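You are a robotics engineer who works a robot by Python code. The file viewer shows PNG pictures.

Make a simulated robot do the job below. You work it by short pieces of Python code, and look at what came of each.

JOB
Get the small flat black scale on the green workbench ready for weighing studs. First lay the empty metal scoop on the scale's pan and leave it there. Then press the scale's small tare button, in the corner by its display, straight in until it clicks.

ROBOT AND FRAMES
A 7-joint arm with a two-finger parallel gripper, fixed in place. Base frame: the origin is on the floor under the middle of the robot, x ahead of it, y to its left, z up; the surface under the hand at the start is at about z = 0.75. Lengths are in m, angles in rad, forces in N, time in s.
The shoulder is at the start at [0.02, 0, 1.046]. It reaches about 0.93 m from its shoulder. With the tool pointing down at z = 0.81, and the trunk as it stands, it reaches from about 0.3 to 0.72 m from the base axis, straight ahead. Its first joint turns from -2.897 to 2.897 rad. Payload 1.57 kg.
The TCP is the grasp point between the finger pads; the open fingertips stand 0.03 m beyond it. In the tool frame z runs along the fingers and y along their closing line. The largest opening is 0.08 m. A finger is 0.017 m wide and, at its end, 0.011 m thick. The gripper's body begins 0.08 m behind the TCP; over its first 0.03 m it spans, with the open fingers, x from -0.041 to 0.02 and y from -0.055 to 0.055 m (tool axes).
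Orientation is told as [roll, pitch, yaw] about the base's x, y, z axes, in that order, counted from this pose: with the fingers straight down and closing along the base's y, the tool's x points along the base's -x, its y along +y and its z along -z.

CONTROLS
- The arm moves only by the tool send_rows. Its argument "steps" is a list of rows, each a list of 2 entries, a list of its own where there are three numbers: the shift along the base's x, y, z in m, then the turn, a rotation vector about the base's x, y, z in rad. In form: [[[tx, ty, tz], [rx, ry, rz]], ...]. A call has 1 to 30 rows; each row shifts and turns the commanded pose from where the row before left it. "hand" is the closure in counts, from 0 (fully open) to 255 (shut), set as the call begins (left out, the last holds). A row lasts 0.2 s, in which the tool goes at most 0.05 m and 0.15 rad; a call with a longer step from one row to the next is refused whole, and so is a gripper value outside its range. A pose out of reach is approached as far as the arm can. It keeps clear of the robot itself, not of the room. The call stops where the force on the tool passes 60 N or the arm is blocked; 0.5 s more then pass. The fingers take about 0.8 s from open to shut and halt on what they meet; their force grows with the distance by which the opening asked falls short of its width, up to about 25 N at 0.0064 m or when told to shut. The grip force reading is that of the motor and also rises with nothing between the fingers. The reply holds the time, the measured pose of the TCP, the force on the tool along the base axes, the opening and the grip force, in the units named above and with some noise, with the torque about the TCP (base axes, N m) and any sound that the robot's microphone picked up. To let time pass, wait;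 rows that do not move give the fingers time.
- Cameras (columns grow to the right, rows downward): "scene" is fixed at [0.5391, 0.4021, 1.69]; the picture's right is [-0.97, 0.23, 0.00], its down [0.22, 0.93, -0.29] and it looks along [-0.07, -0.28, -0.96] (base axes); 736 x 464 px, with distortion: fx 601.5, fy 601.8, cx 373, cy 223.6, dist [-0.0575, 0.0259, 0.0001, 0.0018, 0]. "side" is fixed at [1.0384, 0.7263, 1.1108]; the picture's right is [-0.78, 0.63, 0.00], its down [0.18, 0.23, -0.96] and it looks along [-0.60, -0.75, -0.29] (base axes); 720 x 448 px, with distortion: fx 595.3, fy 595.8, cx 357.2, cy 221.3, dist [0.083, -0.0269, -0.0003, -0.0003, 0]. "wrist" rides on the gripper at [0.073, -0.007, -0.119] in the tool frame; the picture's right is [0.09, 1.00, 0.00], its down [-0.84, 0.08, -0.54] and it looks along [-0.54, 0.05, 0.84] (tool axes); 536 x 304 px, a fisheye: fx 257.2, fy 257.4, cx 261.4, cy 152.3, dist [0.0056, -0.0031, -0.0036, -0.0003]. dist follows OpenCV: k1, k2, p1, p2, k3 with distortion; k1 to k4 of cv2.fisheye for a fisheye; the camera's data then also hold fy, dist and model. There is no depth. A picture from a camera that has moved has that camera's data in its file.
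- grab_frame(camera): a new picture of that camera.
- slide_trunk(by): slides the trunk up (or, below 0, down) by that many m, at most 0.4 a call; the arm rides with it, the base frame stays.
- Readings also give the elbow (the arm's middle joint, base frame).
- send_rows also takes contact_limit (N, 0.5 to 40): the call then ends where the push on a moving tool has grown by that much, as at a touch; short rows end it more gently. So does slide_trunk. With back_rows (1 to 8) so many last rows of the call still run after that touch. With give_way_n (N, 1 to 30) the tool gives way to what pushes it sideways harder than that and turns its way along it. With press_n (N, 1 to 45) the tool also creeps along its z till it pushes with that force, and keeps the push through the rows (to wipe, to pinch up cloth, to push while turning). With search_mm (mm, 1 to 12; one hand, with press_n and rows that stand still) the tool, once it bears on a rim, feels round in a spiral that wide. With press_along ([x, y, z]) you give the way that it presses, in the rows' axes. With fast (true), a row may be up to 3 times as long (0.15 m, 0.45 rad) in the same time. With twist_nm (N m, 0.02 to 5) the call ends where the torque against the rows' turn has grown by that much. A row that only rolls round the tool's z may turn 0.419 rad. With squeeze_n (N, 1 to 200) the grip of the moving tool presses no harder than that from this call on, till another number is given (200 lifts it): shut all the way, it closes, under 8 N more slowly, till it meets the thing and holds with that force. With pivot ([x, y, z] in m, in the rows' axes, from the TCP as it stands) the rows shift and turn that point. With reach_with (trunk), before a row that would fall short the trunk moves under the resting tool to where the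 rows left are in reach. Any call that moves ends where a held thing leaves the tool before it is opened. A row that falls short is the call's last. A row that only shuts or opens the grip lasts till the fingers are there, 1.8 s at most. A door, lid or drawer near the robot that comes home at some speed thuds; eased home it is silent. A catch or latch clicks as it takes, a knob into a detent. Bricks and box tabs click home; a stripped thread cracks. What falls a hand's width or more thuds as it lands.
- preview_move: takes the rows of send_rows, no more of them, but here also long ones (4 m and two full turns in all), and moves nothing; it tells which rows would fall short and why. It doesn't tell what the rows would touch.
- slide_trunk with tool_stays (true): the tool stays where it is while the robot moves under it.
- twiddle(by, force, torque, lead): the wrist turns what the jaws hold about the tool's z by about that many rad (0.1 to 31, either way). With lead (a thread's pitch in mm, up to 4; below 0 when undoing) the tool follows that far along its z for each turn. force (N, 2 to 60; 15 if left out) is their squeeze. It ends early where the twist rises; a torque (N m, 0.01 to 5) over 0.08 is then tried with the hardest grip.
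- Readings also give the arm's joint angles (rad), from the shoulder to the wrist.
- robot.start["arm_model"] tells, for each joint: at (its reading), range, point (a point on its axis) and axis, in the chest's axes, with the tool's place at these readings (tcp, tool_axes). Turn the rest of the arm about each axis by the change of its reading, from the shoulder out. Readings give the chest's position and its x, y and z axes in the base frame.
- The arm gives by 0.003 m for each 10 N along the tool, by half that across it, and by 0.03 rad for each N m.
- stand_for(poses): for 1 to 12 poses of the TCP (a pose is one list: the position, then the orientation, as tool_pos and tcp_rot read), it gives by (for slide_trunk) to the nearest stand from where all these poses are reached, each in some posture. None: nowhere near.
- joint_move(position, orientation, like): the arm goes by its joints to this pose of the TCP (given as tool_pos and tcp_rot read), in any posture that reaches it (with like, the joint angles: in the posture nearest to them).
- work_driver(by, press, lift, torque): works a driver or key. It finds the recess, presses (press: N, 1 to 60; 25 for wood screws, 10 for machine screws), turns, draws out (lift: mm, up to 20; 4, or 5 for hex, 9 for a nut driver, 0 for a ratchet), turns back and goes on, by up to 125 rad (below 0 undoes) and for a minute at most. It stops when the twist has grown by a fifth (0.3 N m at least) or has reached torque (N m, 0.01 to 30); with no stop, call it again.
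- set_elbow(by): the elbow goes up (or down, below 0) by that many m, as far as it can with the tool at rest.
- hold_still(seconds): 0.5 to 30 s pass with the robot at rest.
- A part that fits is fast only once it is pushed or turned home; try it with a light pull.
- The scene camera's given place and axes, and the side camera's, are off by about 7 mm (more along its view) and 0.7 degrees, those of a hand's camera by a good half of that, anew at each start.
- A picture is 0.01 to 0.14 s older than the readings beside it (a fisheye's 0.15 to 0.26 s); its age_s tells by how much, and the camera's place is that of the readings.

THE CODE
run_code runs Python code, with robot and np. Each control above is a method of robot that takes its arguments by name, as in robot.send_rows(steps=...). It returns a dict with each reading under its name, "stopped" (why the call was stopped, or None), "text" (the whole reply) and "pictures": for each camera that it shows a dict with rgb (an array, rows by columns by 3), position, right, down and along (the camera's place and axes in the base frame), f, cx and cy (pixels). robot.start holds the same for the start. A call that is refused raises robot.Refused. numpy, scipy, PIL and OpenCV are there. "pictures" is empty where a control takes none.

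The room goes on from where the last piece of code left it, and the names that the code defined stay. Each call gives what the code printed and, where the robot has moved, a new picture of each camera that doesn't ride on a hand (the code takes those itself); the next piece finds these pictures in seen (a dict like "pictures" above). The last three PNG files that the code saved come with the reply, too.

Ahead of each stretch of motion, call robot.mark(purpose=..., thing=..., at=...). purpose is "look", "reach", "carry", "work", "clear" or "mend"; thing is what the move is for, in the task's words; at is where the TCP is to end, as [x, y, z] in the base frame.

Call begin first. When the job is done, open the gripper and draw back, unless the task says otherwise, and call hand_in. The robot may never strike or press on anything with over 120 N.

Request:
begin()

```text
The code runs in /workdir/runs/start0.
t: 0.0
tool_pos: [0.4543, 0.0419, 1.0425]
tcp_rot: [-0.001, -0.001, 0.0]
contact_force: [0.0, -0.1, -0.1]
ft_torque: [0.02, 0.02, 0.0]
width: 0.0797
grip_force: 0.1
joint angles: [0.017, 0.236, 0.134, 1.801, -0.035, 1.107, 0.129]
elbow: [0.135, 0.0003, 1.3844]
trunk travel left (down, up): [-0.226, 0.254]
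chest position: [-0.0001, 0.0007, 1.0465]
chest axes: [[1.0, -0.0002, 0.0], [0.0002, 1.0, 0.0], [0.0, 0.0, 1.0]]
at 0 s; pictures: scene, side
```

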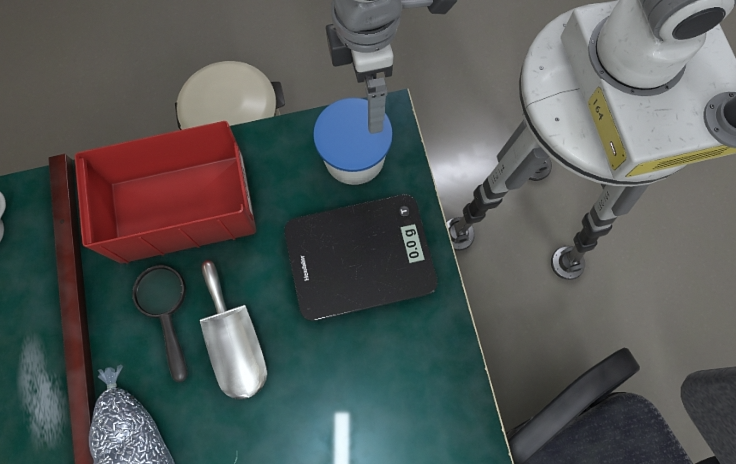

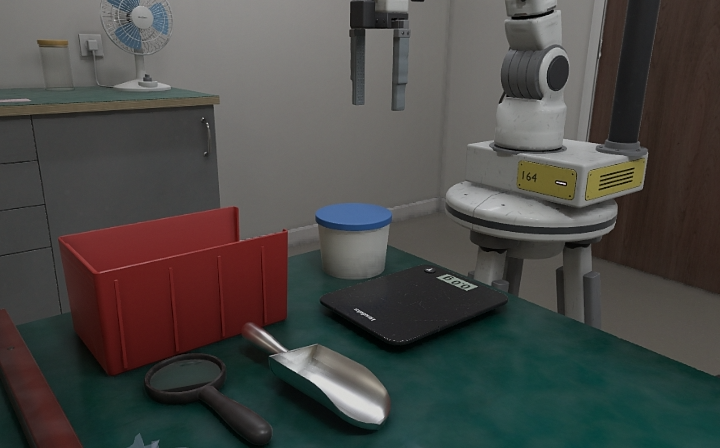

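```python
import cv2, json
from PIL import Image
print(robot.start.keys())
P={}
for c in ['scene','side','wrist']:
    r=robot.grab_frame(camera=c)
    p=r['pictures'][c]
    P[c]=p
    print(c,{k:v for k,v in p.items() if k!='rgb'})
print(robot.start['arm_model'])
def crop(p,box,s,name):
    im=Image.fromarray(p['rgb'] if isinstance(p,dict) else p).crop(box)
    im=im.resize((im.width*s,im.height*s),Image.BICUBIC); im.save(name)
crop(P['scene'],(120,170,460,420),4,'a.png')
crop(P['side'],(200,230,540,448),4,'b.png')
crop(P['wrist'],(0,0,536,304),2,'c.png')
```

```text
dict_keys(['stopped', 'text', 't', 'tool_pos', 'tcp_rot', 'contact_force', 'ft_torque', 'width', 'grip_force', 'joint angles', 'elbow', 'trunk travel left (down, up)', 'chest position', 'chest axes', 'pictures', 'arm_model'])
scene {'position': array([0.5391, 0.4021, 1.69  ]), 'right': array([-0.9732,  0.2298,  0.    ]), 'down': array([ 0.2201,  0.9322, -0.2874]), 'along': array([-0.0661, -0.2797, -0.9578]), 'f': 601.5, 'cx': 373.0, 'cy': 223.6, 'fy': 601.8, 'dist': array([-0.0575,  0.0259,  0.0001,  0.0018,  0.    ]), 'model': 'radial', 'age_s': 0.032}
side {'position': array([1.0384, 0.7263, 1.1108]), 'right': array([-0.7805,  0.6251,  0.    ]), 'down': array([ 0.1836,  0.2292, -0.9559]), 'along': array([-0.5975, -0.7461, -0.2937]), 'f': 595.3, 'cx': 357.2, 'cy': 221.3, 'fy': 595.8, 'dist': array([ 0.083 , -0.0269, -0.0003, -0.0003,  0.    ]), 'model': 'radial', 'age_s': 0.032}
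wrist {'position': array([0.3814, 0.035 , 1.1618]), 'right': array([-9.230e-02,  9.957e-01,  2.000e-04]), 'down': array([0.8362, 0.0773, 0.5428]), 'along': array([ 0.5405,  0.0503, -0.8399]), 'f': 257.2, 'cx': 261.4, 'cy': 152.3, 'fy': 257.4, 'dist': array([ 0.0056, -0.0031, -0.0036, -0.0003]), 'model': 'fisheye', 'age_s': 0.252}
{'at': [0.01815, 0.23579, 0.13474, 1.80066, -0.03508, 1.10741, 0.12881], 'range': [[-2.86234, 2.86234], [-1.46608, 2.05949], [-2.56563, 2.56563], [0.03491, 2.56563], [-2.86234, 2.86234], [-2.00713, 2.00713], [-3.00197, 3.00197]], 'point': [[0.02, 0.0, -0.14], [0.02, 0.0, 0.0], [0.0452, -0.0005, 0.105], [0.1371, 0.0025, 0.3421], [0.249, 0.0157, 0.3241], [0.4541, 0.0422, 0.2207], [0.4541, 0.0422, 0.1507]], 'axis': [[0.0, 0.0, -1.0], [0.0182, 0.9998, 0.0], [0.2336, -0.0043, 0.9723], [-0.1126, 0.9931, 0.0314], [0.8871, 0.1147, -0.447], [-0.1282, 0.9917, 0.0], [0.0, 0.0, -1.0]], 'slides': [False, False, False, False, False, False, False], 'tcp': [0.4541, 0.0422, -0.0043], 'tool_axes': [[-1.0, 0.0002, 0.0], [0.0002, 1.0, 0.0], [0.0, 0.0, -1.0]]}
at 0 s; pictures: a.png, b.png, c.png
```

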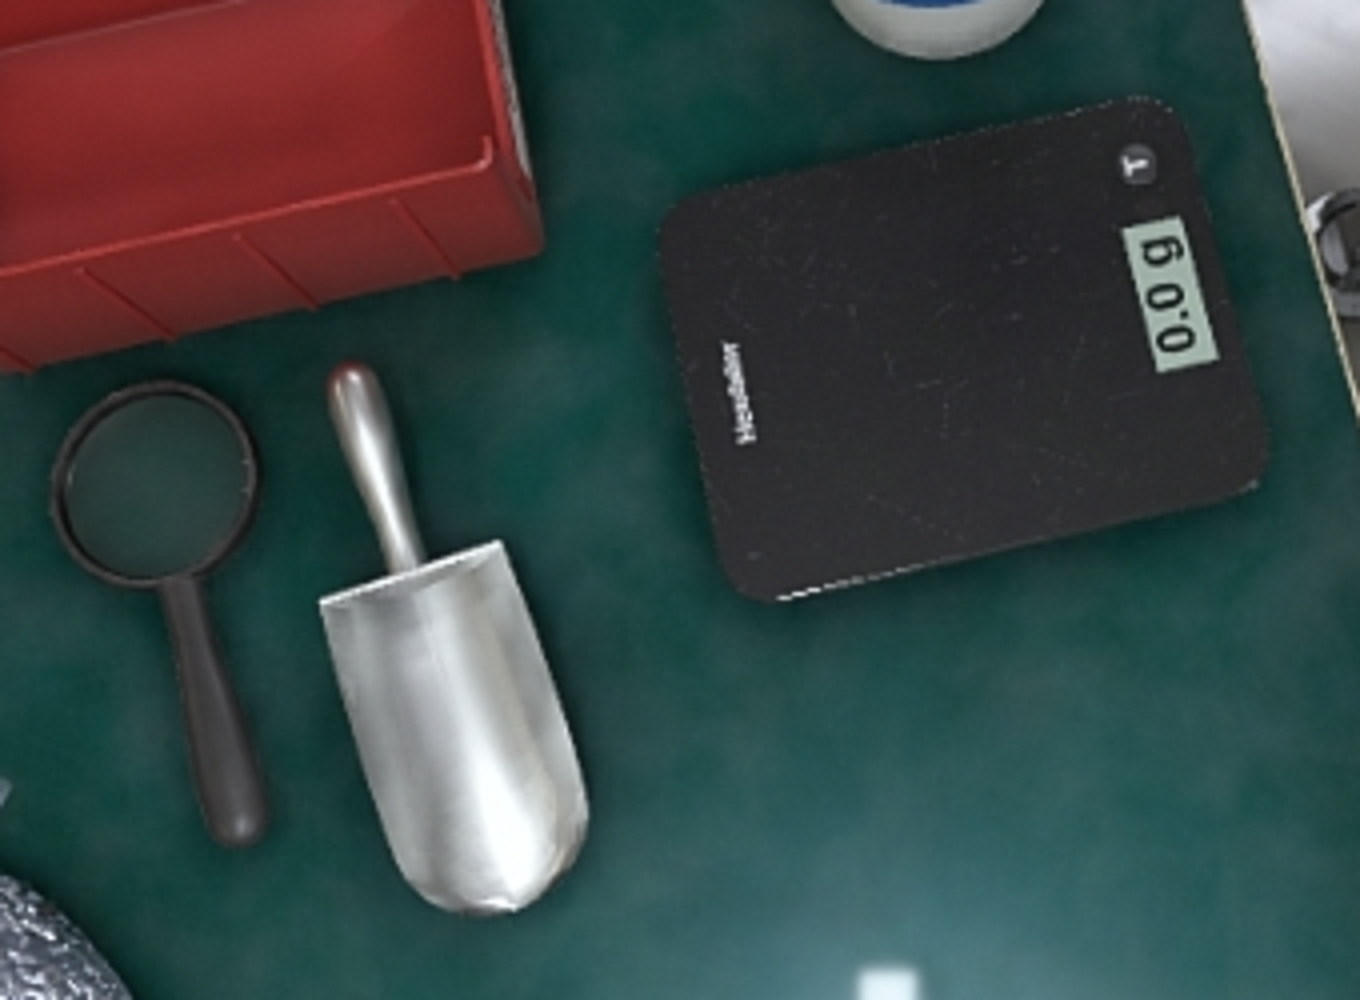

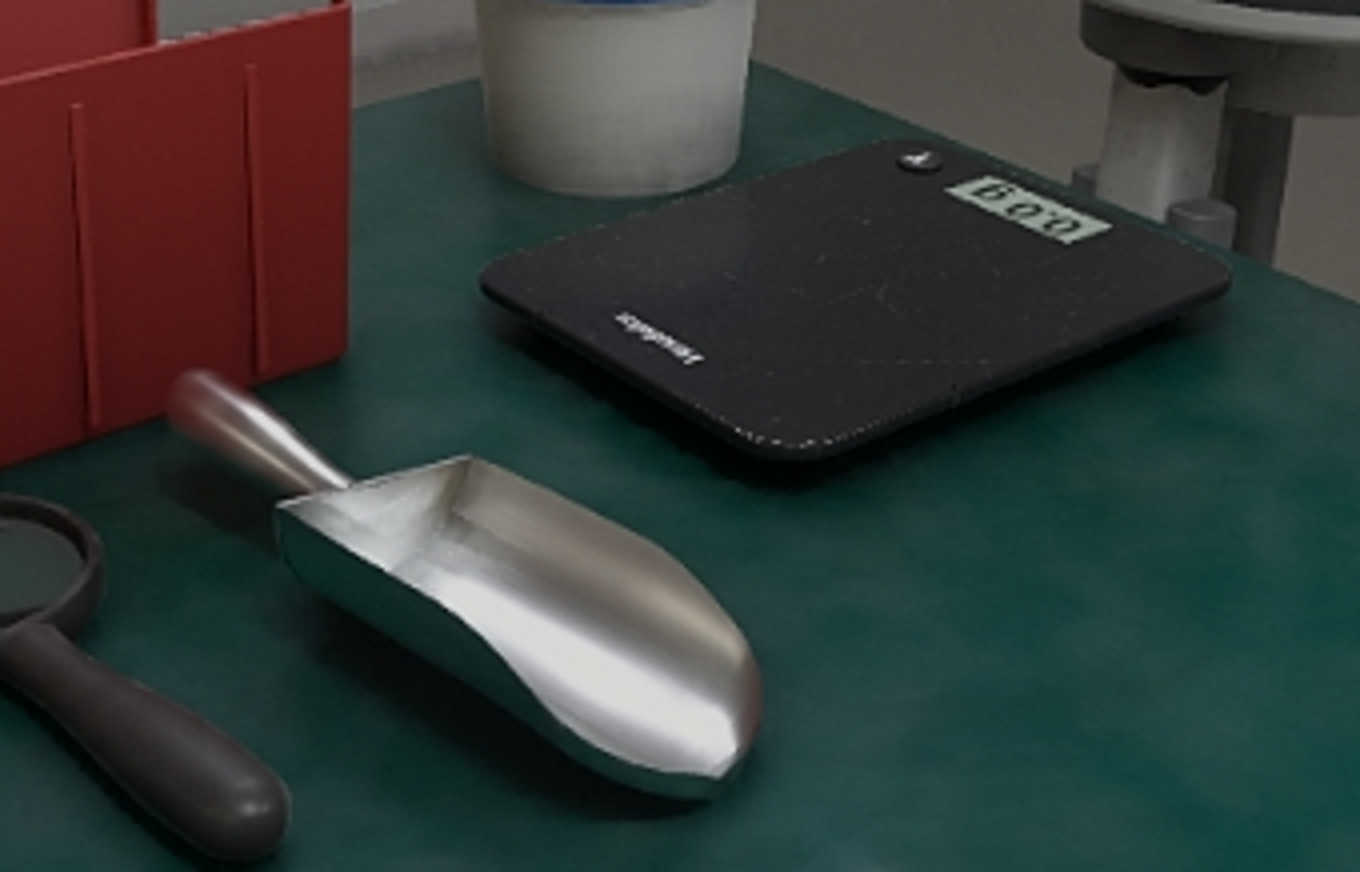

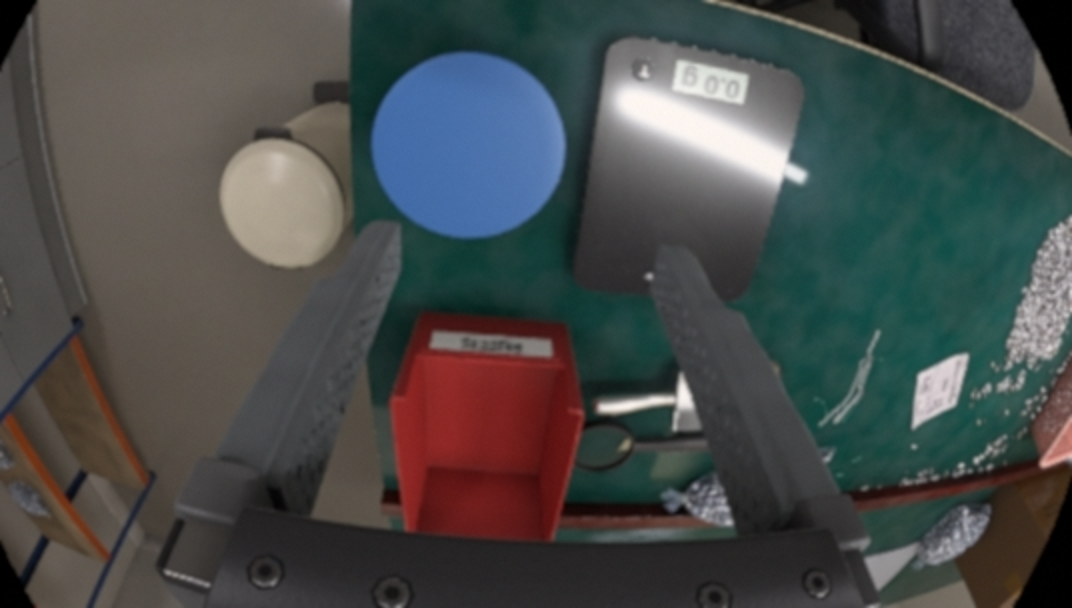

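```python
def K(p): return np.array([[p['f'],0,p['cx']],[0,p['fy'],p['cy']],[0,0,1.]])
def Rm(p):
    R=np.array([p['right'],p['down'],p['along']],float).T
    u,s,v=np.linalg.svd(R); return u@v
def ray(p,uv):
    a=np.array([[uv]],float)
    if p['model']=='fisheye': n=cv2.fisheye.undistortPoints(a,K(p),np.array(p['dist'],float))[0,0]
    else: n=cv2.undistortPoints(a,K(p),np.array(p['dist'],float))[0,0]
    d=Rm(p)@np.array([n[0],n[1],1]); return np.array(p['position'],float),d/np.linalg.norm(d)
def proj(p,X):
    X=np.atleast_2d(np.array(X,float)); c=(X-p['position'])@Rm(p)
    if p['model']=='fisheye': o=cv2.fisheye.projectPoints(c[None],np.zeros(3),np.zeros(3),K(p),np.array(p['dist'],float))[0]
    else: o=cv2.projectPoints(c,np.zeros(3),np.zeros(3),K(p),np.array(p['dist'],float))[0]
    return o.reshape(-1,2)
def onz(p,uv,z):
    o,d=ray(p,uv); return o+d*(z-o[2])/d[2]
def tri(*obs):
    A=np.zeros((3,3));b=np.zeros(3);rs=[ray(p,uv) for p,uv in obs]
    for o,d in rs:
        M=np.eye(3)-np.outer(d,d);A+=M;b+=M@o
    X=np.linalg.solve(A,b)
    return X.round(4),[round(float(np.linalg.norm(np.cross(X-o,d))),4) for o,d in rs]
sa=lambda u,v:(120+(u+.5)/4-.5,170+(v+.5)/4-.5)
sb=lambda u,v:(200+(u+.5)/4-.5,230+(v+.5)/4-.5)
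sc=lambda u,v:((u+.5)/2-.5,(v+.5)/2-.5)
pts={'T':((1136,164),(918,158),(642,70)),
'd1':((1123,228),(945,192),(671,90)),
'd2':((1180,216),(984,176),(676,60)),
'd3':((1218,360),(1113,226),(750,74)),
'd4':((1159,373),(1075,244),(744,104)),
'backL':((320,602),(277,503),(672,431)),
'backR':((500,541),(470,456),(680,372)),
'hend':((352,380),(190,392),(600,407)),
'tip':((512,908),(717,778),None),
'logoH':((747,440),(700,362),None),
'logoR':((731,343),(620,315),(649,276)),
}
for k,(a,b,c) in pts.items():
    o=[(P['scene'],sa(*a)),(P['side'],sb(*b))]
    print(k,tri(*o), tri(*o,(P['wrist'],sc(*c))) if c else '')
crop(P['scene'],(320,0,430,150),6,'a.png')
crop(P['side'],(320,0,440,130),7,'b.png')
tp=np.array(robot.start['tool_pos'])
for c in P: print(c,proj(P[c],[tp+[0,.0455,-.03],tp+[0,-.0455,-.03]]))
```

```text
T (array([0.421 , 0.1269, 0.7724]), [0.0033, 0.0033]) (array([0.4188, 0.1265, 0.7714]), [0.0048, 0.002, 0.003])
d1 (array([0.4319, 0.1511, 0.7691]), [0.0038, 0.0038]) (array([0.4304, 0.1517, 0.7691]), [0.0052, 0.0025, 0.0029])
d2 (array([0.4092, 0.1509, 0.7695]), [0.0028, 0.0028]) (array([0.4071, 0.1513, 0.7692]), [0.0046, 0.0012, 0.0037])
d3 (array([0.409 , 0.2122, 0.7698]), [0.0036, 0.0036]) (array([0.4065, 0.213 , 0.77  ]), [0.006, 0.0018, 0.0048])
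d4 (array([0.432 , 0.2129, 0.7696]), [0.0049, 0.0049]) (array([0.4304, 0.2137, 0.7699]), [0.0065, 0.0034, 0.0034])
backL (array([0.7624, 0.2288, 0.7918]), [0.0028, 0.0028]) (array([0.7628, 0.2299, 0.7934]), [0.0029, 0.003, 0.001])
backR (array([0.6946, 0.219 , 0.7781]), [0.0031, 0.0031]) (array([0.6942, 0.2206, 0.779 ]), [0.0043, 0.0022, 0.0022])
hend (array([0.7405, 0.1437, 0.7826]), [0.0014, 0.0014]) (array([0.7408, 0.1457, 0.7843]), [0.0024, 0.0013, 0.0016])
tip (array([0.7176, 0.353 , 0.7581]), [0.0038, 0.0038]) 
logoH (array([0.5946, 0.2012, 0.7696]), [0.0041, 0.0041]) 
logoR (array([0.5937, 0.161 , 0.7704]), [0.003, 0.003]) (array([0.5933, 0.1636, 0.7719]), [0.0049, 0.0016, 0.0036])
scene [[381.27076122 128.66304093]
 [364.71133876  65.84032832]]
side [[396.70101517 109.56630324]
 [356.96319937 104.27705278]]
wrist [[329.36031171 128.2995436 ]
 [192.16747933 116.94116066]]
at 0 s; pictures: a.png, b.png
```

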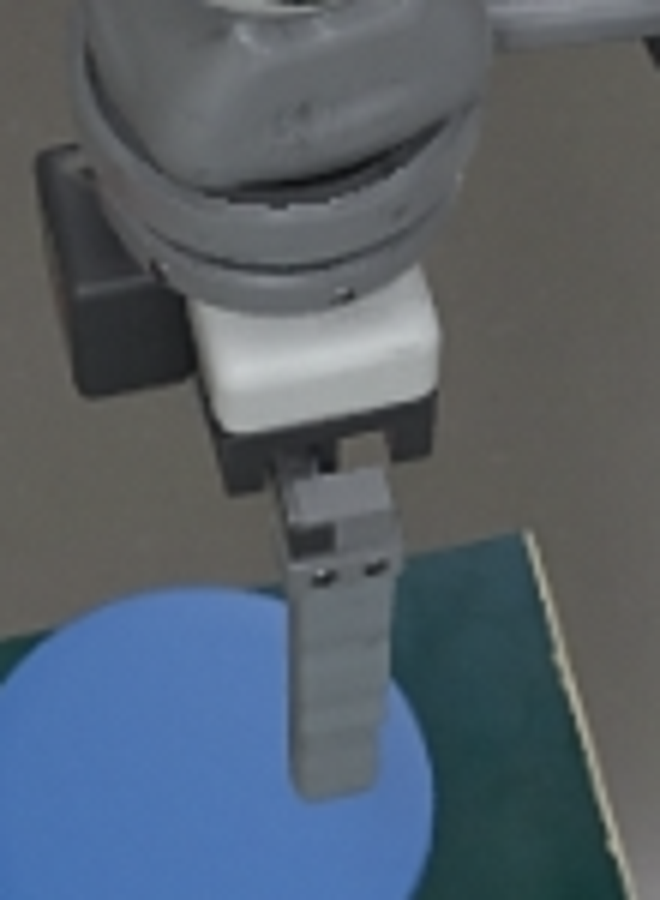

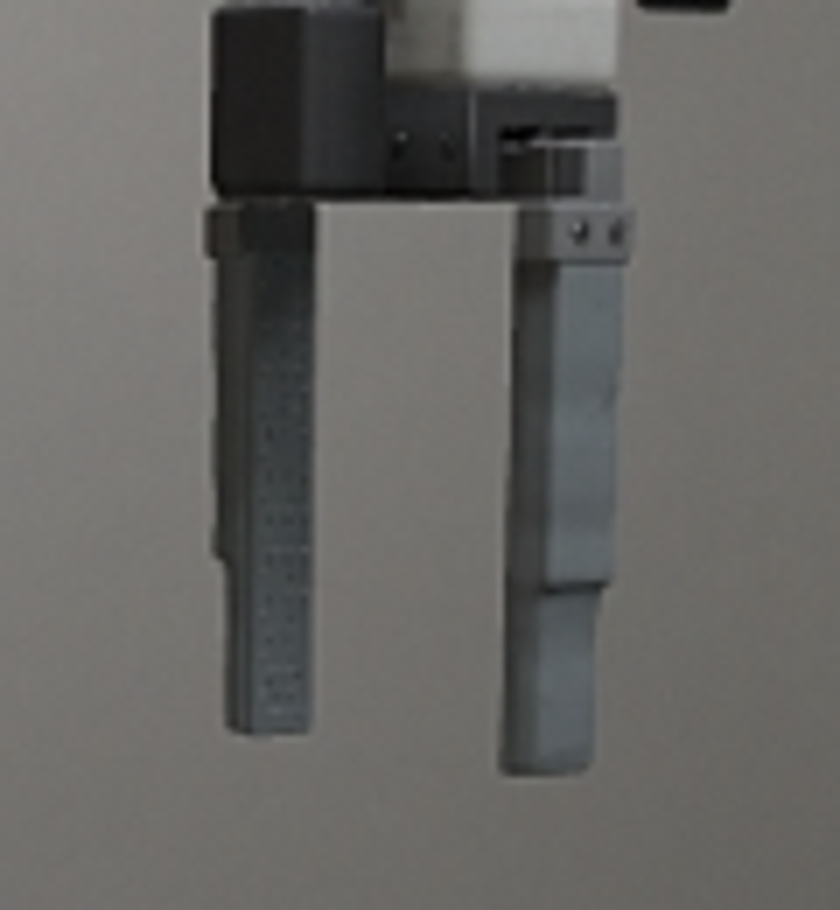

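```python
for yaw in (-1.46,1.68):
    r=robot.stand_for(poses=[[0.732,0.2,0.79,0,0,yaw],[0.732,0.2,0.87,0,0,yaw],[0.55,0.16,0.81,0,0,yaw+0.6],[0.418,0.127,0.80,0,0,yaw+0.6]])
    print(r['text'])
S=P['scene']
for n,uv in dict(c1=(650,200),c2=(1175,88),c3=(1283,482),c4=(730,610)).items(): print(n,onz(S,sa(*uv),0.77).round(3))
print('bin top far',tri((S,(76,153)),(P['side'],(58,237))))
print('bin top near',tri((S,(83,245)),(P['side'],(97,274))))
print('bin top near r',tri((S,(242,210)),(P['side'],(287,231))))
print('tub',tri((S,(353,134)),(P['side'],(353.5,213)),(P['wrist'],sc(468,144))))
crop(P['wrist'],(150,90,400,200),6,'a.png')
crop(P['side'],(410,255,490,300),14,'b.png')
crop(P['scene'],(185,250,285,410),7,'c.png')
```

```text
by: None
by: None
c1 [0.616 0.093 0.77 ]
c2 [0.399 0.096 0.77 ]
c3 [0.399 0.262 0.77 ]
c4 [0.617 0.261 0.77 ]
bin top far (array([ 0.8867, -0.0425,  0.8778]), [0.0008, 0.0008])
bin top near (array([0.8873, 0.1026, 0.8765]), [0.0032, 0.0032])
bin top near r (array([0.6581, 0.1038, 0.8764]), [0.0028, 0.0028])
tub (array([0.4727, 0.008 , 0.8428]), [0.0049, 0.0019, 0.0035])
at 0 s; pictures: scene, side, a.png, b.png, c.png
```

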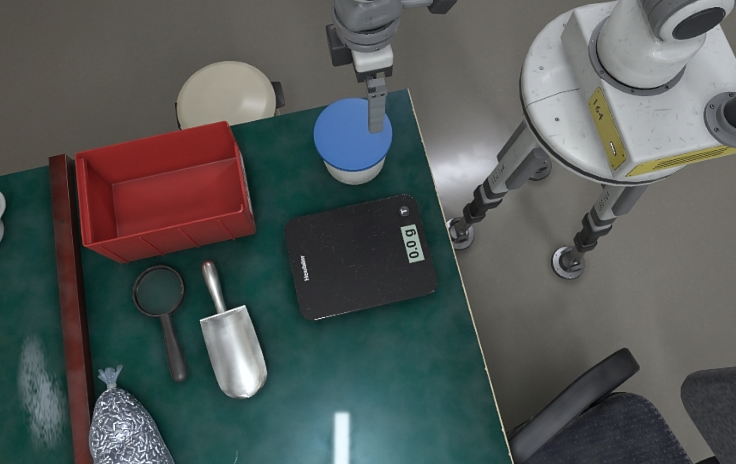

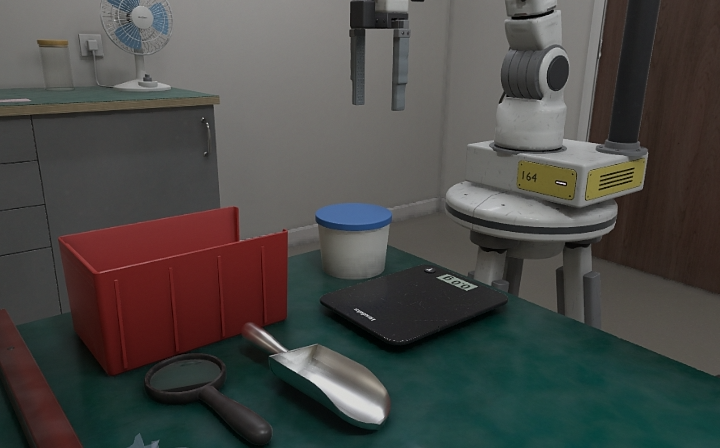

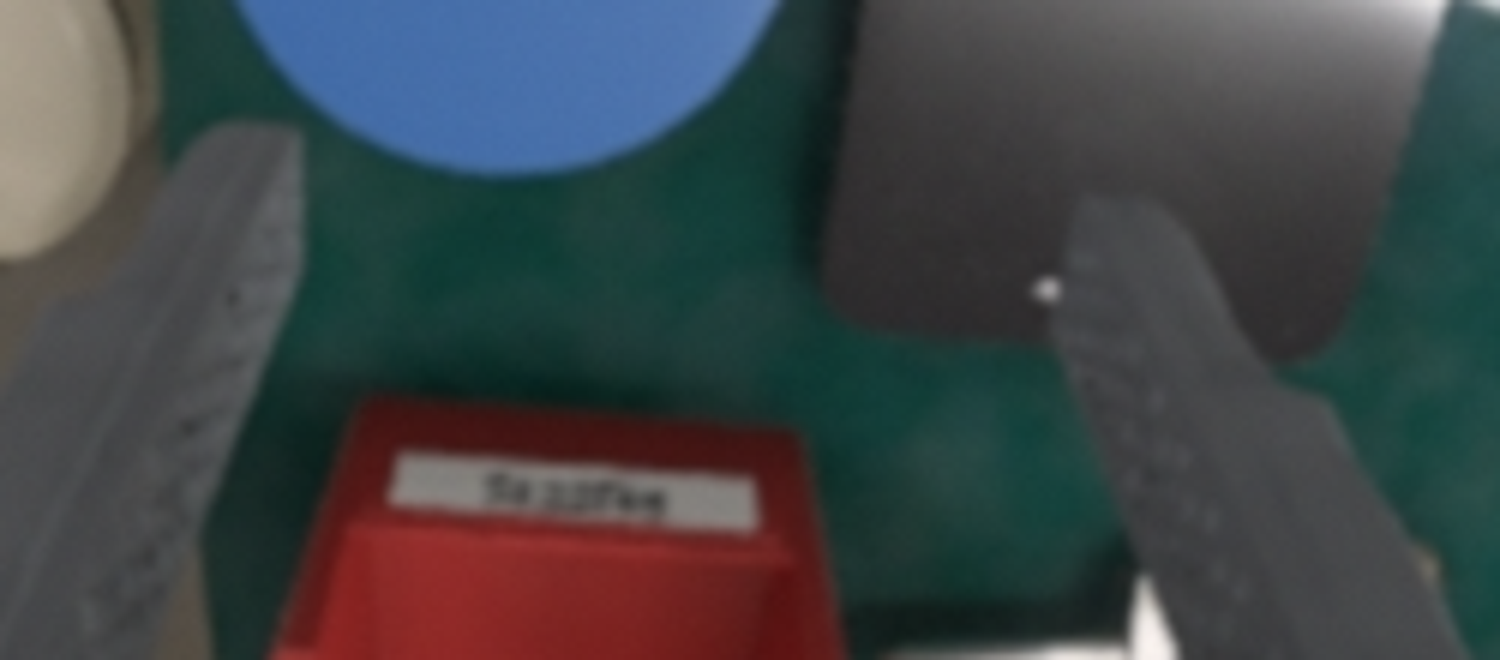

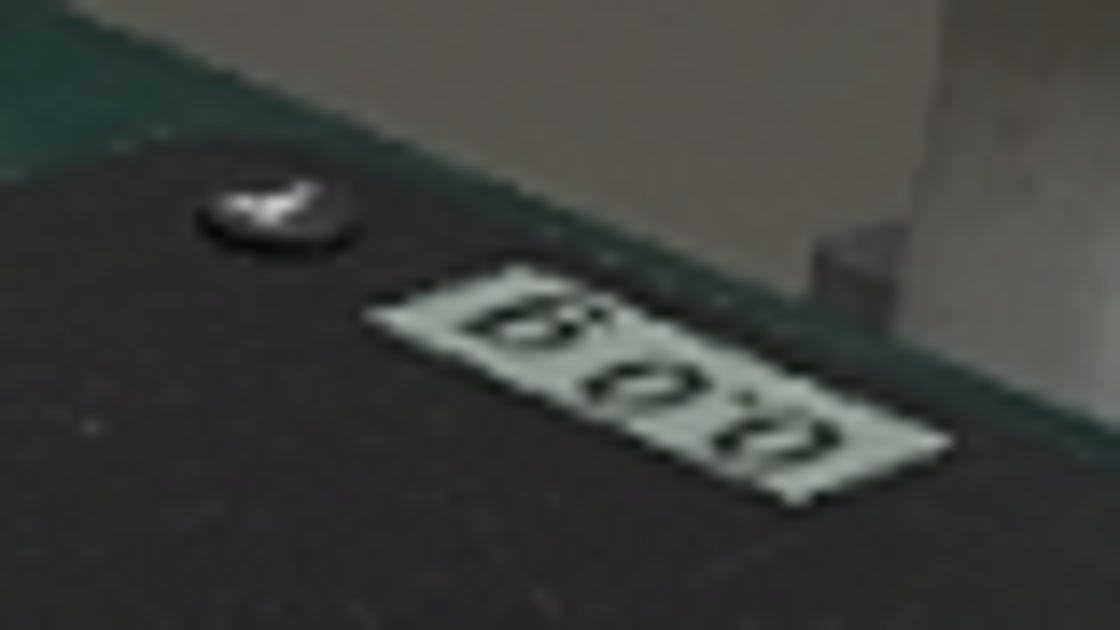

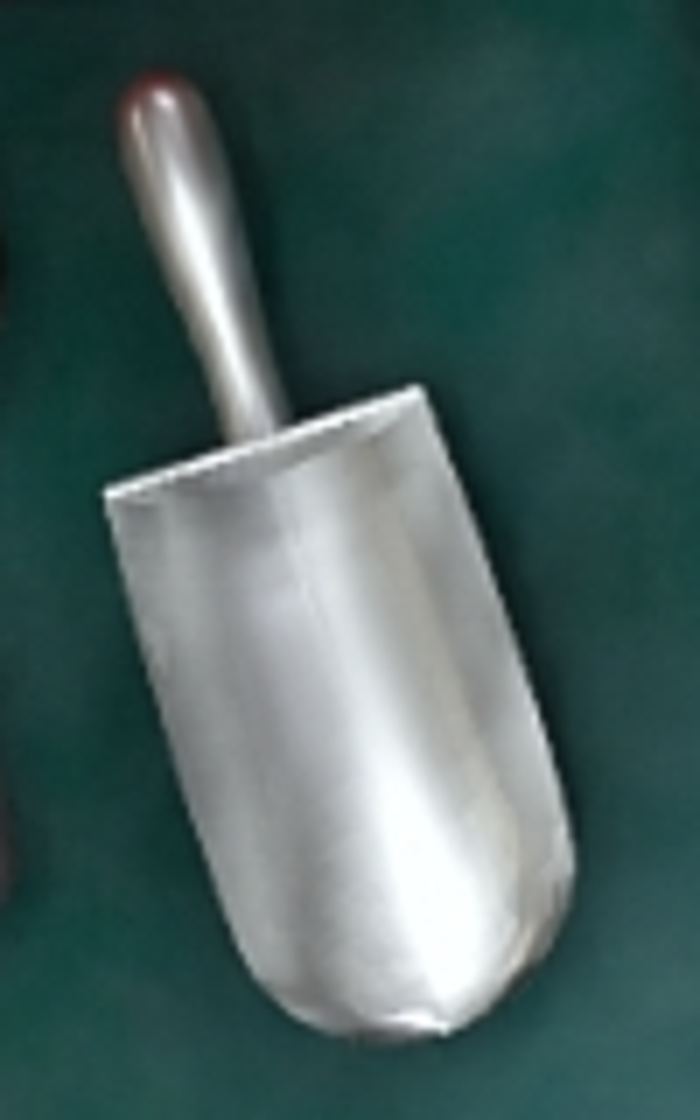

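```python
from scipy.spatial.transform import Rotation as Rot, Slerp
from scipy.optimize import least_squares
R0=np.diag([-1.,1,-1])
def Rtool(rpy): return Rot.from_euler('xyz',rpy).as_matrix()@R0
def avg(c,n=6):
    rs=[robot.grab_frame(camera=c) for _ in range(n)]
    p=dict(rs[-1]['pictures'][c]); p['rgb']=np.mean([r['pictures'][c]['rgb'] for r in rs],0).round().astype(np.uint8)
    for k in ('position','right','down','along'): p[k]=np.mean([r['pictures'][c][k] for r in rs],0)
    p['name']=c; return p
for c in P: P[c]['name']=c
Rt=Rtool(robot.start['tcp_rot'])
T=lambda v,tp=tp,Rt=Rt: tp+Rt@np.array(v)
cr=lambda x0,y0,s:(lambda u,v:(x0+(u+.5)/s-.5,y0+(v+.5)/s-.5))
w=cr(150,90,6)
known=[(P['wrist'],w(300,125),T([.0085,-.04,.03]),2.),(P['wrist'],w(303,275),T([-.0085,-.04,.03]),2.),
(P['wrist'],w(1078,190),T([.0085,.04,.03]),2.),(P['wrist'],w(1052,330),T([-.0085,.04,.03]),2.),
(P['scene'],(375.9,132.4),T([0,.051,.03]),1.),(P['side'],(397.7,109.7),T([0,.0455,.03]),.7),(P['side'],(358.1,104.3),T([0,-.0455,.03]),.7)]
for p,uv,X,s in known: print(p['name'],np.round(uv,1),proj(p,X).round(1))
feat={k:[(P['scene'],sa(*a),.6),(P['side'],sb(*b),.6)]+([(P['wrist'],sc(*c),.8)] if c else []) for k,(a,b,c) in pts.items() if k not in('hend',)}
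feat['b1']=[(S,(76,153),1.5),(P['side'],(58,237),1.5)]
feat['b2']=[(S,(83,245),1.5),(P['side'],(97,274),1.5)]
feat['b3']=[(S,(242,210),1.5),(P['side'],(287,231),1.5),(P['wrist'],sc(584,412),1.5)]
feat['tub']=[(S,(353,134),1.5),(P['side'],(353.5,212.5),1.5),(P['wrist'],sc(468,144),2)]
def corr(p,x):
    i=['scene','side','wrist'].index(p['name']); d=x[6*i:6*i+6]; R=Rm(p); q=dict(p)
    q['position']=np.array(p['position'])+R@d[:3]; R2=R@Rot.from_rotvec(d[3:]).as_matrix()
    q['right'],q['down'],q['along']=R2.T; return q
sig=np.array(([.005,.005,.008]+[.009]*3)*2+[.003,.003,.005]+[.005]*3)
def BA(verbose=True):
    ks=list(feat); X0=[tri(*[(p,uv) for p,uv,s in feat[k]])[0] for k in ks]
    def f(x):
        r=[x[:18]/sig]
        for p,uv,X,s in known: r.append((proj(corr(p,x),X)[0]-uv)/s)
        for j,k in enumerate(ks):
            for p,uv,s in feat[k]: r.append((proj(corr(p,x),x[18+3*j:21+3*j])[0]-uv)/s)
        return np.concatenate(r)
    o=least_squares(f,np.r_[np.zeros(18),np.ravel(X0)],loss='soft_l1',f_scale=2,x_scale=.01)
    C=np.sqrt(np.diag(np.linalg.inv(o.jac.T@o.jac)))
    print('rms',np.sqrt(np.mean(o.fun**2)),'max',abs(o.fun).max()); print(o.x[:18].reshape(3,6).round(4))
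    F={k:o.x[18+3*j:21+3*j] for j,k in enumerate(ks)}
    if verbose:
        for j,k in enumerate(ks): print(k,F[k].round(4),C[18+3*j:21+3*j].round(4))
    return o.x[:18],F
cx,F=BA()
# handle axis from the two silhouettes
s7=cr(185,250,7)
def plane(p,a,b):
    o,d1=ray(p,a);o,d2=ray(p,b);n=np.cross(d1,d2);n/=np.linalg.norm(n);return n,n@o
n1,e1=plane(corr(S,cx),s7(164,115),s7(257,425)); n2,e2=plane(corr(P['side'],cx),sb(203,402),sb(318,492))
for y in (.15,.18,.2,.22):
    print(np.linalg.solve([n1,n2,[0,1,0]],[e1,e2,y]).round(4))
for lean in (.2,.26,.3,.35):
    Rg=Rot.from_rotvec([0,0,.11])*Rot.from_rotvec([0,-lean,0])*Rot.from_rotvec([0,0,-np.pi/2])
    z=Rg.apply([0,0,-1]); g=np.array([.731,.2,.772])-z*.02
    print(lean,np.linalg.norm(g-.225*z-[.02,0,1.046]),robot.stand_for(poses=[list(g)+list(Rg.as_euler('xyz'))])['text'])
```

```text
wrist [199.6 110.4] [[200.  105.5]]
wrist [200.1 135.4] [[200.5 129. ]]
wrist [329.2 121.2] [[324.1 116. ]]
wrist [324.9 144.6] [[319.  138.6]]
scene [375.9 132.4] [[382.3 132.6]]
side [397.7 109.7] [[396.7 109.6]]
side [358.1 104.3] [[356.9 104.2]]
rms 0.49272581978810426 max 1.6743984996194428
[[ 0.0047  0.0016 -0.0044  0.0015  0.0035 -0.0016]
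 [-0.0015  0.0003  0.0038  0.0009  0.0014 -0.0055]
 [-0.0016 -0.0039  0.0056  0.0008 -0.      0.0004]]
T [0.4148 0.1251 0.7709] [0.0014 0.0014 0.0021]
d1 [0.4262 0.1501 0.7682] [0.0014 0.0014 0.0021]
d2 [0.4031 0.1496 0.7685] [0.0015 0.0014 0.0021]
d3 [0.4025 0.2112 0.7689] [0.0015 0.0016 0.0022]
d4 [0.4261 0.212  0.7687] [0.0015 0.0016 0.0022]
backL [0.7585 0.2288 0.7903] [0.0024 0.0021 0.0022]
backR [0.6901 0.2189 0.7764] [0.0021 0.0019 0.0022]
tip [0.7131 0.3535 0.7572] [0.0025 0.0025 0.0025]
logoH [0.5896 0.2008 0.7681] [0.0018 0.0018 0.0022]
logoR [0.589  0.1612 0.7694] [0.0017 0.0016 0.0021]
b1 [ 0.884  -0.0433  0.8747] [0.0032 0.0036 0.0031]
b2 [0.8841 0.1034 0.8741] [0.0032 0.0032 0.0028]
b3 [0.6543 0.1041 0.8749] [0.0021 0.002  0.0022]
tub [0.469  0.0073 0.843 ] [0.0019 0.0021 0.0029]
[0.7351 0.15   0.7782]
[0.732  0.18   0.7742]
[0.73   0.2    0.7715]
[0.728  0.22   0.7688]
0.2 0.6914512558474631 by: None
0.26 0.6775586786353746 by: None
0.3 0.6684648148321537 by: None
0.35 0.6573223575086875 by: 0.0
at 0 s; pictures: scene, side
```

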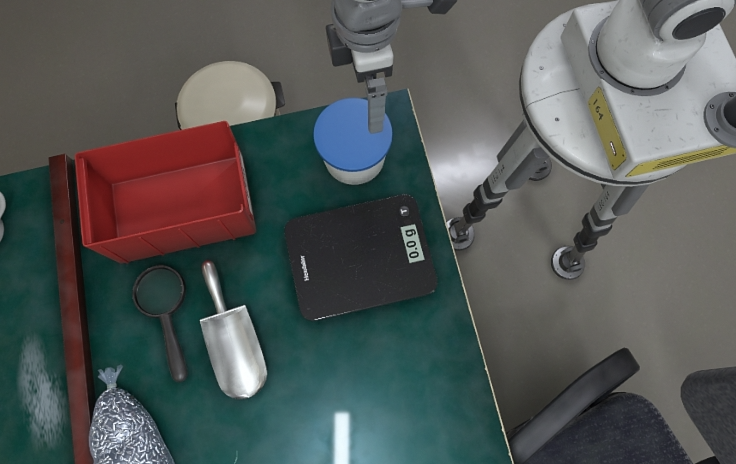

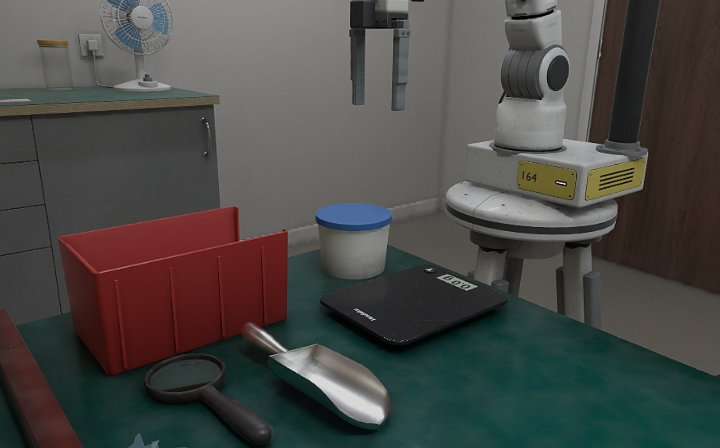

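```python
def ease(n,a=.25):
    t=(np.arange(n)+.5)/n; v=np.minimum(1,np.minimum(t,1-t)/a); v=np.sin(v*np.pi/2); return np.cumsum(v)/v.sum()
def bez(C,s):
    C=[np.array(c,float) for c in C]
    while len(C)>1: C=[(1-s)*a+s*b for a,b in zip(C[:-1],C[1:])]
    return C[0]
def path(C,Ra,Rb,n,r0=0,r1=1):
    ss=np.linspace(0,1,400); pp=np.array([bez(C,s) for s in ss]); L=np.r_[0,np.cumsum(np.linalg.norm(np.diff(pp,axis=0),axis=1))]; L/=L[-1]
    rv=(Rb*Ra.inv()).as_rotvec(); rows=[];p=np.array(C[0],float);q=0;out=[]
    for s in ease(n):
        p2=bez(C,np.interp(s,L,ss)); q2=np.clip((s-r0)/(r1-r0),0,1)
        rows.append([(p2-p).tolist(),(rv*(q2-q)).tolist()]);p,q=p2,q2;out.append(p2)
    print('max step',max(np.linalg.norm(r[0]) for r in rows).round(4),max(np.linalg.norm(r[1]) for r in rows).round(3))
    return rows,np.array(out)
Rg=Rot.from_rotvec([0,0,.105])*Rot.from_rotvec([0,-.35,0])*Rot.from_rotvec([0,0,-np.pi/2])
zg=Rg.apply([0,0,-1]); H=np.array([.7305,.196,.772]); G=H-zg*.021; PG=G-zg*.05
r=robot.grab_frame(camera='scene'); p0=np.array(r['tool_pos']); Ra=Rot.from_euler('xyz',r['tcp_rot'])
rows1,o=path([p0,p0+[.10,.11,-.01],PG-zg*.10,PG],Ra,Rg,15)
print(o.round(3))
print(robot.preview_move(steps=rows1+[[(G-PG).tolist(),[0,0,0]],[[-.02,0,.06],[0,0,0]],[[-.14,-.07,0],[0,0,.65]],[[0,0,-.04],[0,0,0]]])['text'])
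```

```text
Traceback (most recent call last):
  File "code5", line 18, in <module>
    r=robot.grab_frame(camera='scene'); p0=np.array(r['tool_pos']); Ra=Rot.from_euler('xyz',r['tcp_rot'])
                                                    ~^^^^^^^^^^^^
KeyError: 'tool_pos'
at 0 s; pictures: none, as the robot has not moved
```

```python
p0=np.array([.4541,.0422,1.0422]); Ra=Rot.identity()
rows1,o=path([p0,p0+[.10,.11,-.01],PG-zg*.10,PG],Ra,Rg,15)
print(o.round(3))
print(robot.preview_move(steps=rows1+[[(G-PG).tolist(),[0,0,0]],[[-.02,0,.06],[0,0,0]],[[-.14,-.07,0],[0,0,.65]],[[0,0,-.04],[0,0,0]]])['text'])
```

```text
max step 0.0309 0.122
[[0.458 0.047 1.042]
 [0.471 0.06  1.04 ]
 [0.49  0.078 1.035]
 [0.513 0.097 1.027]
 [0.536 0.115 1.017]
 [0.559 0.131 1.004]
 [0.582 0.145 0.989]
 [0.604 0.157 0.972]
 [0.626 0.168 0.953]
 [0.647 0.177 0.932]
 [0.666 0.184 0.909]
 [0.684 0.189 0.884]
 [0.697 0.192 0.861]
 [0.704 0.193 0.845]
 [0.706 0.193 0.839]]
every row is in reach
at 0 s; pictures: scene, side
```

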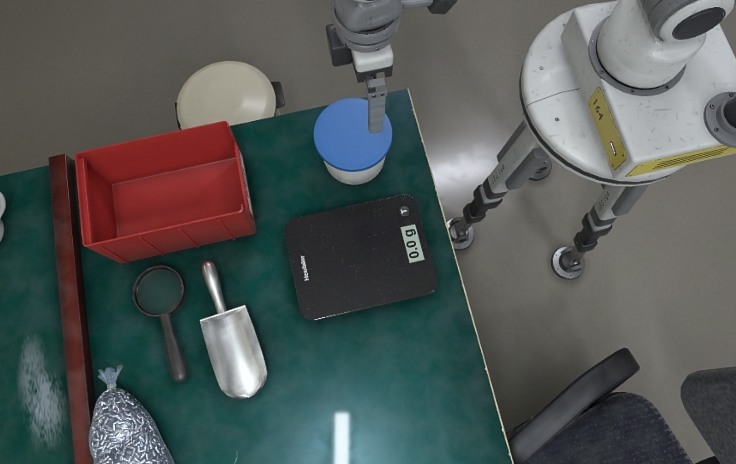

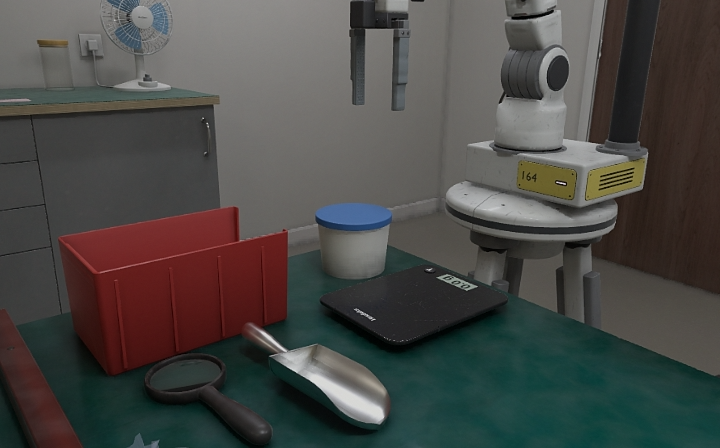

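```python
A0={c:avg(c) for c in P}
robot.mark(purpose='reach',thing='metal scoop',at=G.round(4).tolist())
r=robot.send_rows(steps=rows1,hand=143); print(r['text'])
cur=PG.copy(); r1=r
A1={c:avg(c) for c in P}
crop(A1['wrist'],(0,0,536,304),3,'a.png')
crop(A1['side'],(180,220,420,440),5,'b.png')
crop(A1['scene'],(160,200,320,410),5,'c.png')
```

```text
t: 3.5
tool_pos: [0.7059, 0.1948, 0.8382]
tcp_rot: [0.35, 0.001, -1.464]
contact_force: [0.1, 0.4, 0.2]
ft_torque: [-0.01, 0.01, 0.01]
width: 0.0349
grip_force: 0.1
joint angles: [-0.391, 1.056, -0.194, 1.068, 0.152, 0.686, 1.686]
elbow: [0.3258, 0.1186, 1.1935]
joints allow a turn about the tool's z of: [1.571, -5.236]
trunk travel left (down, up): [-0.226, 0.254]
chest position: [-0.0001, 0.0007, 1.0465]
chest axes: [[1.0, 0.0, 0.0], [0.0, 1.0, 0.0], [0.0, 0.0, 1.0]]
at 4 s; pictures: scene, side, a.png, b.png, c.png
```

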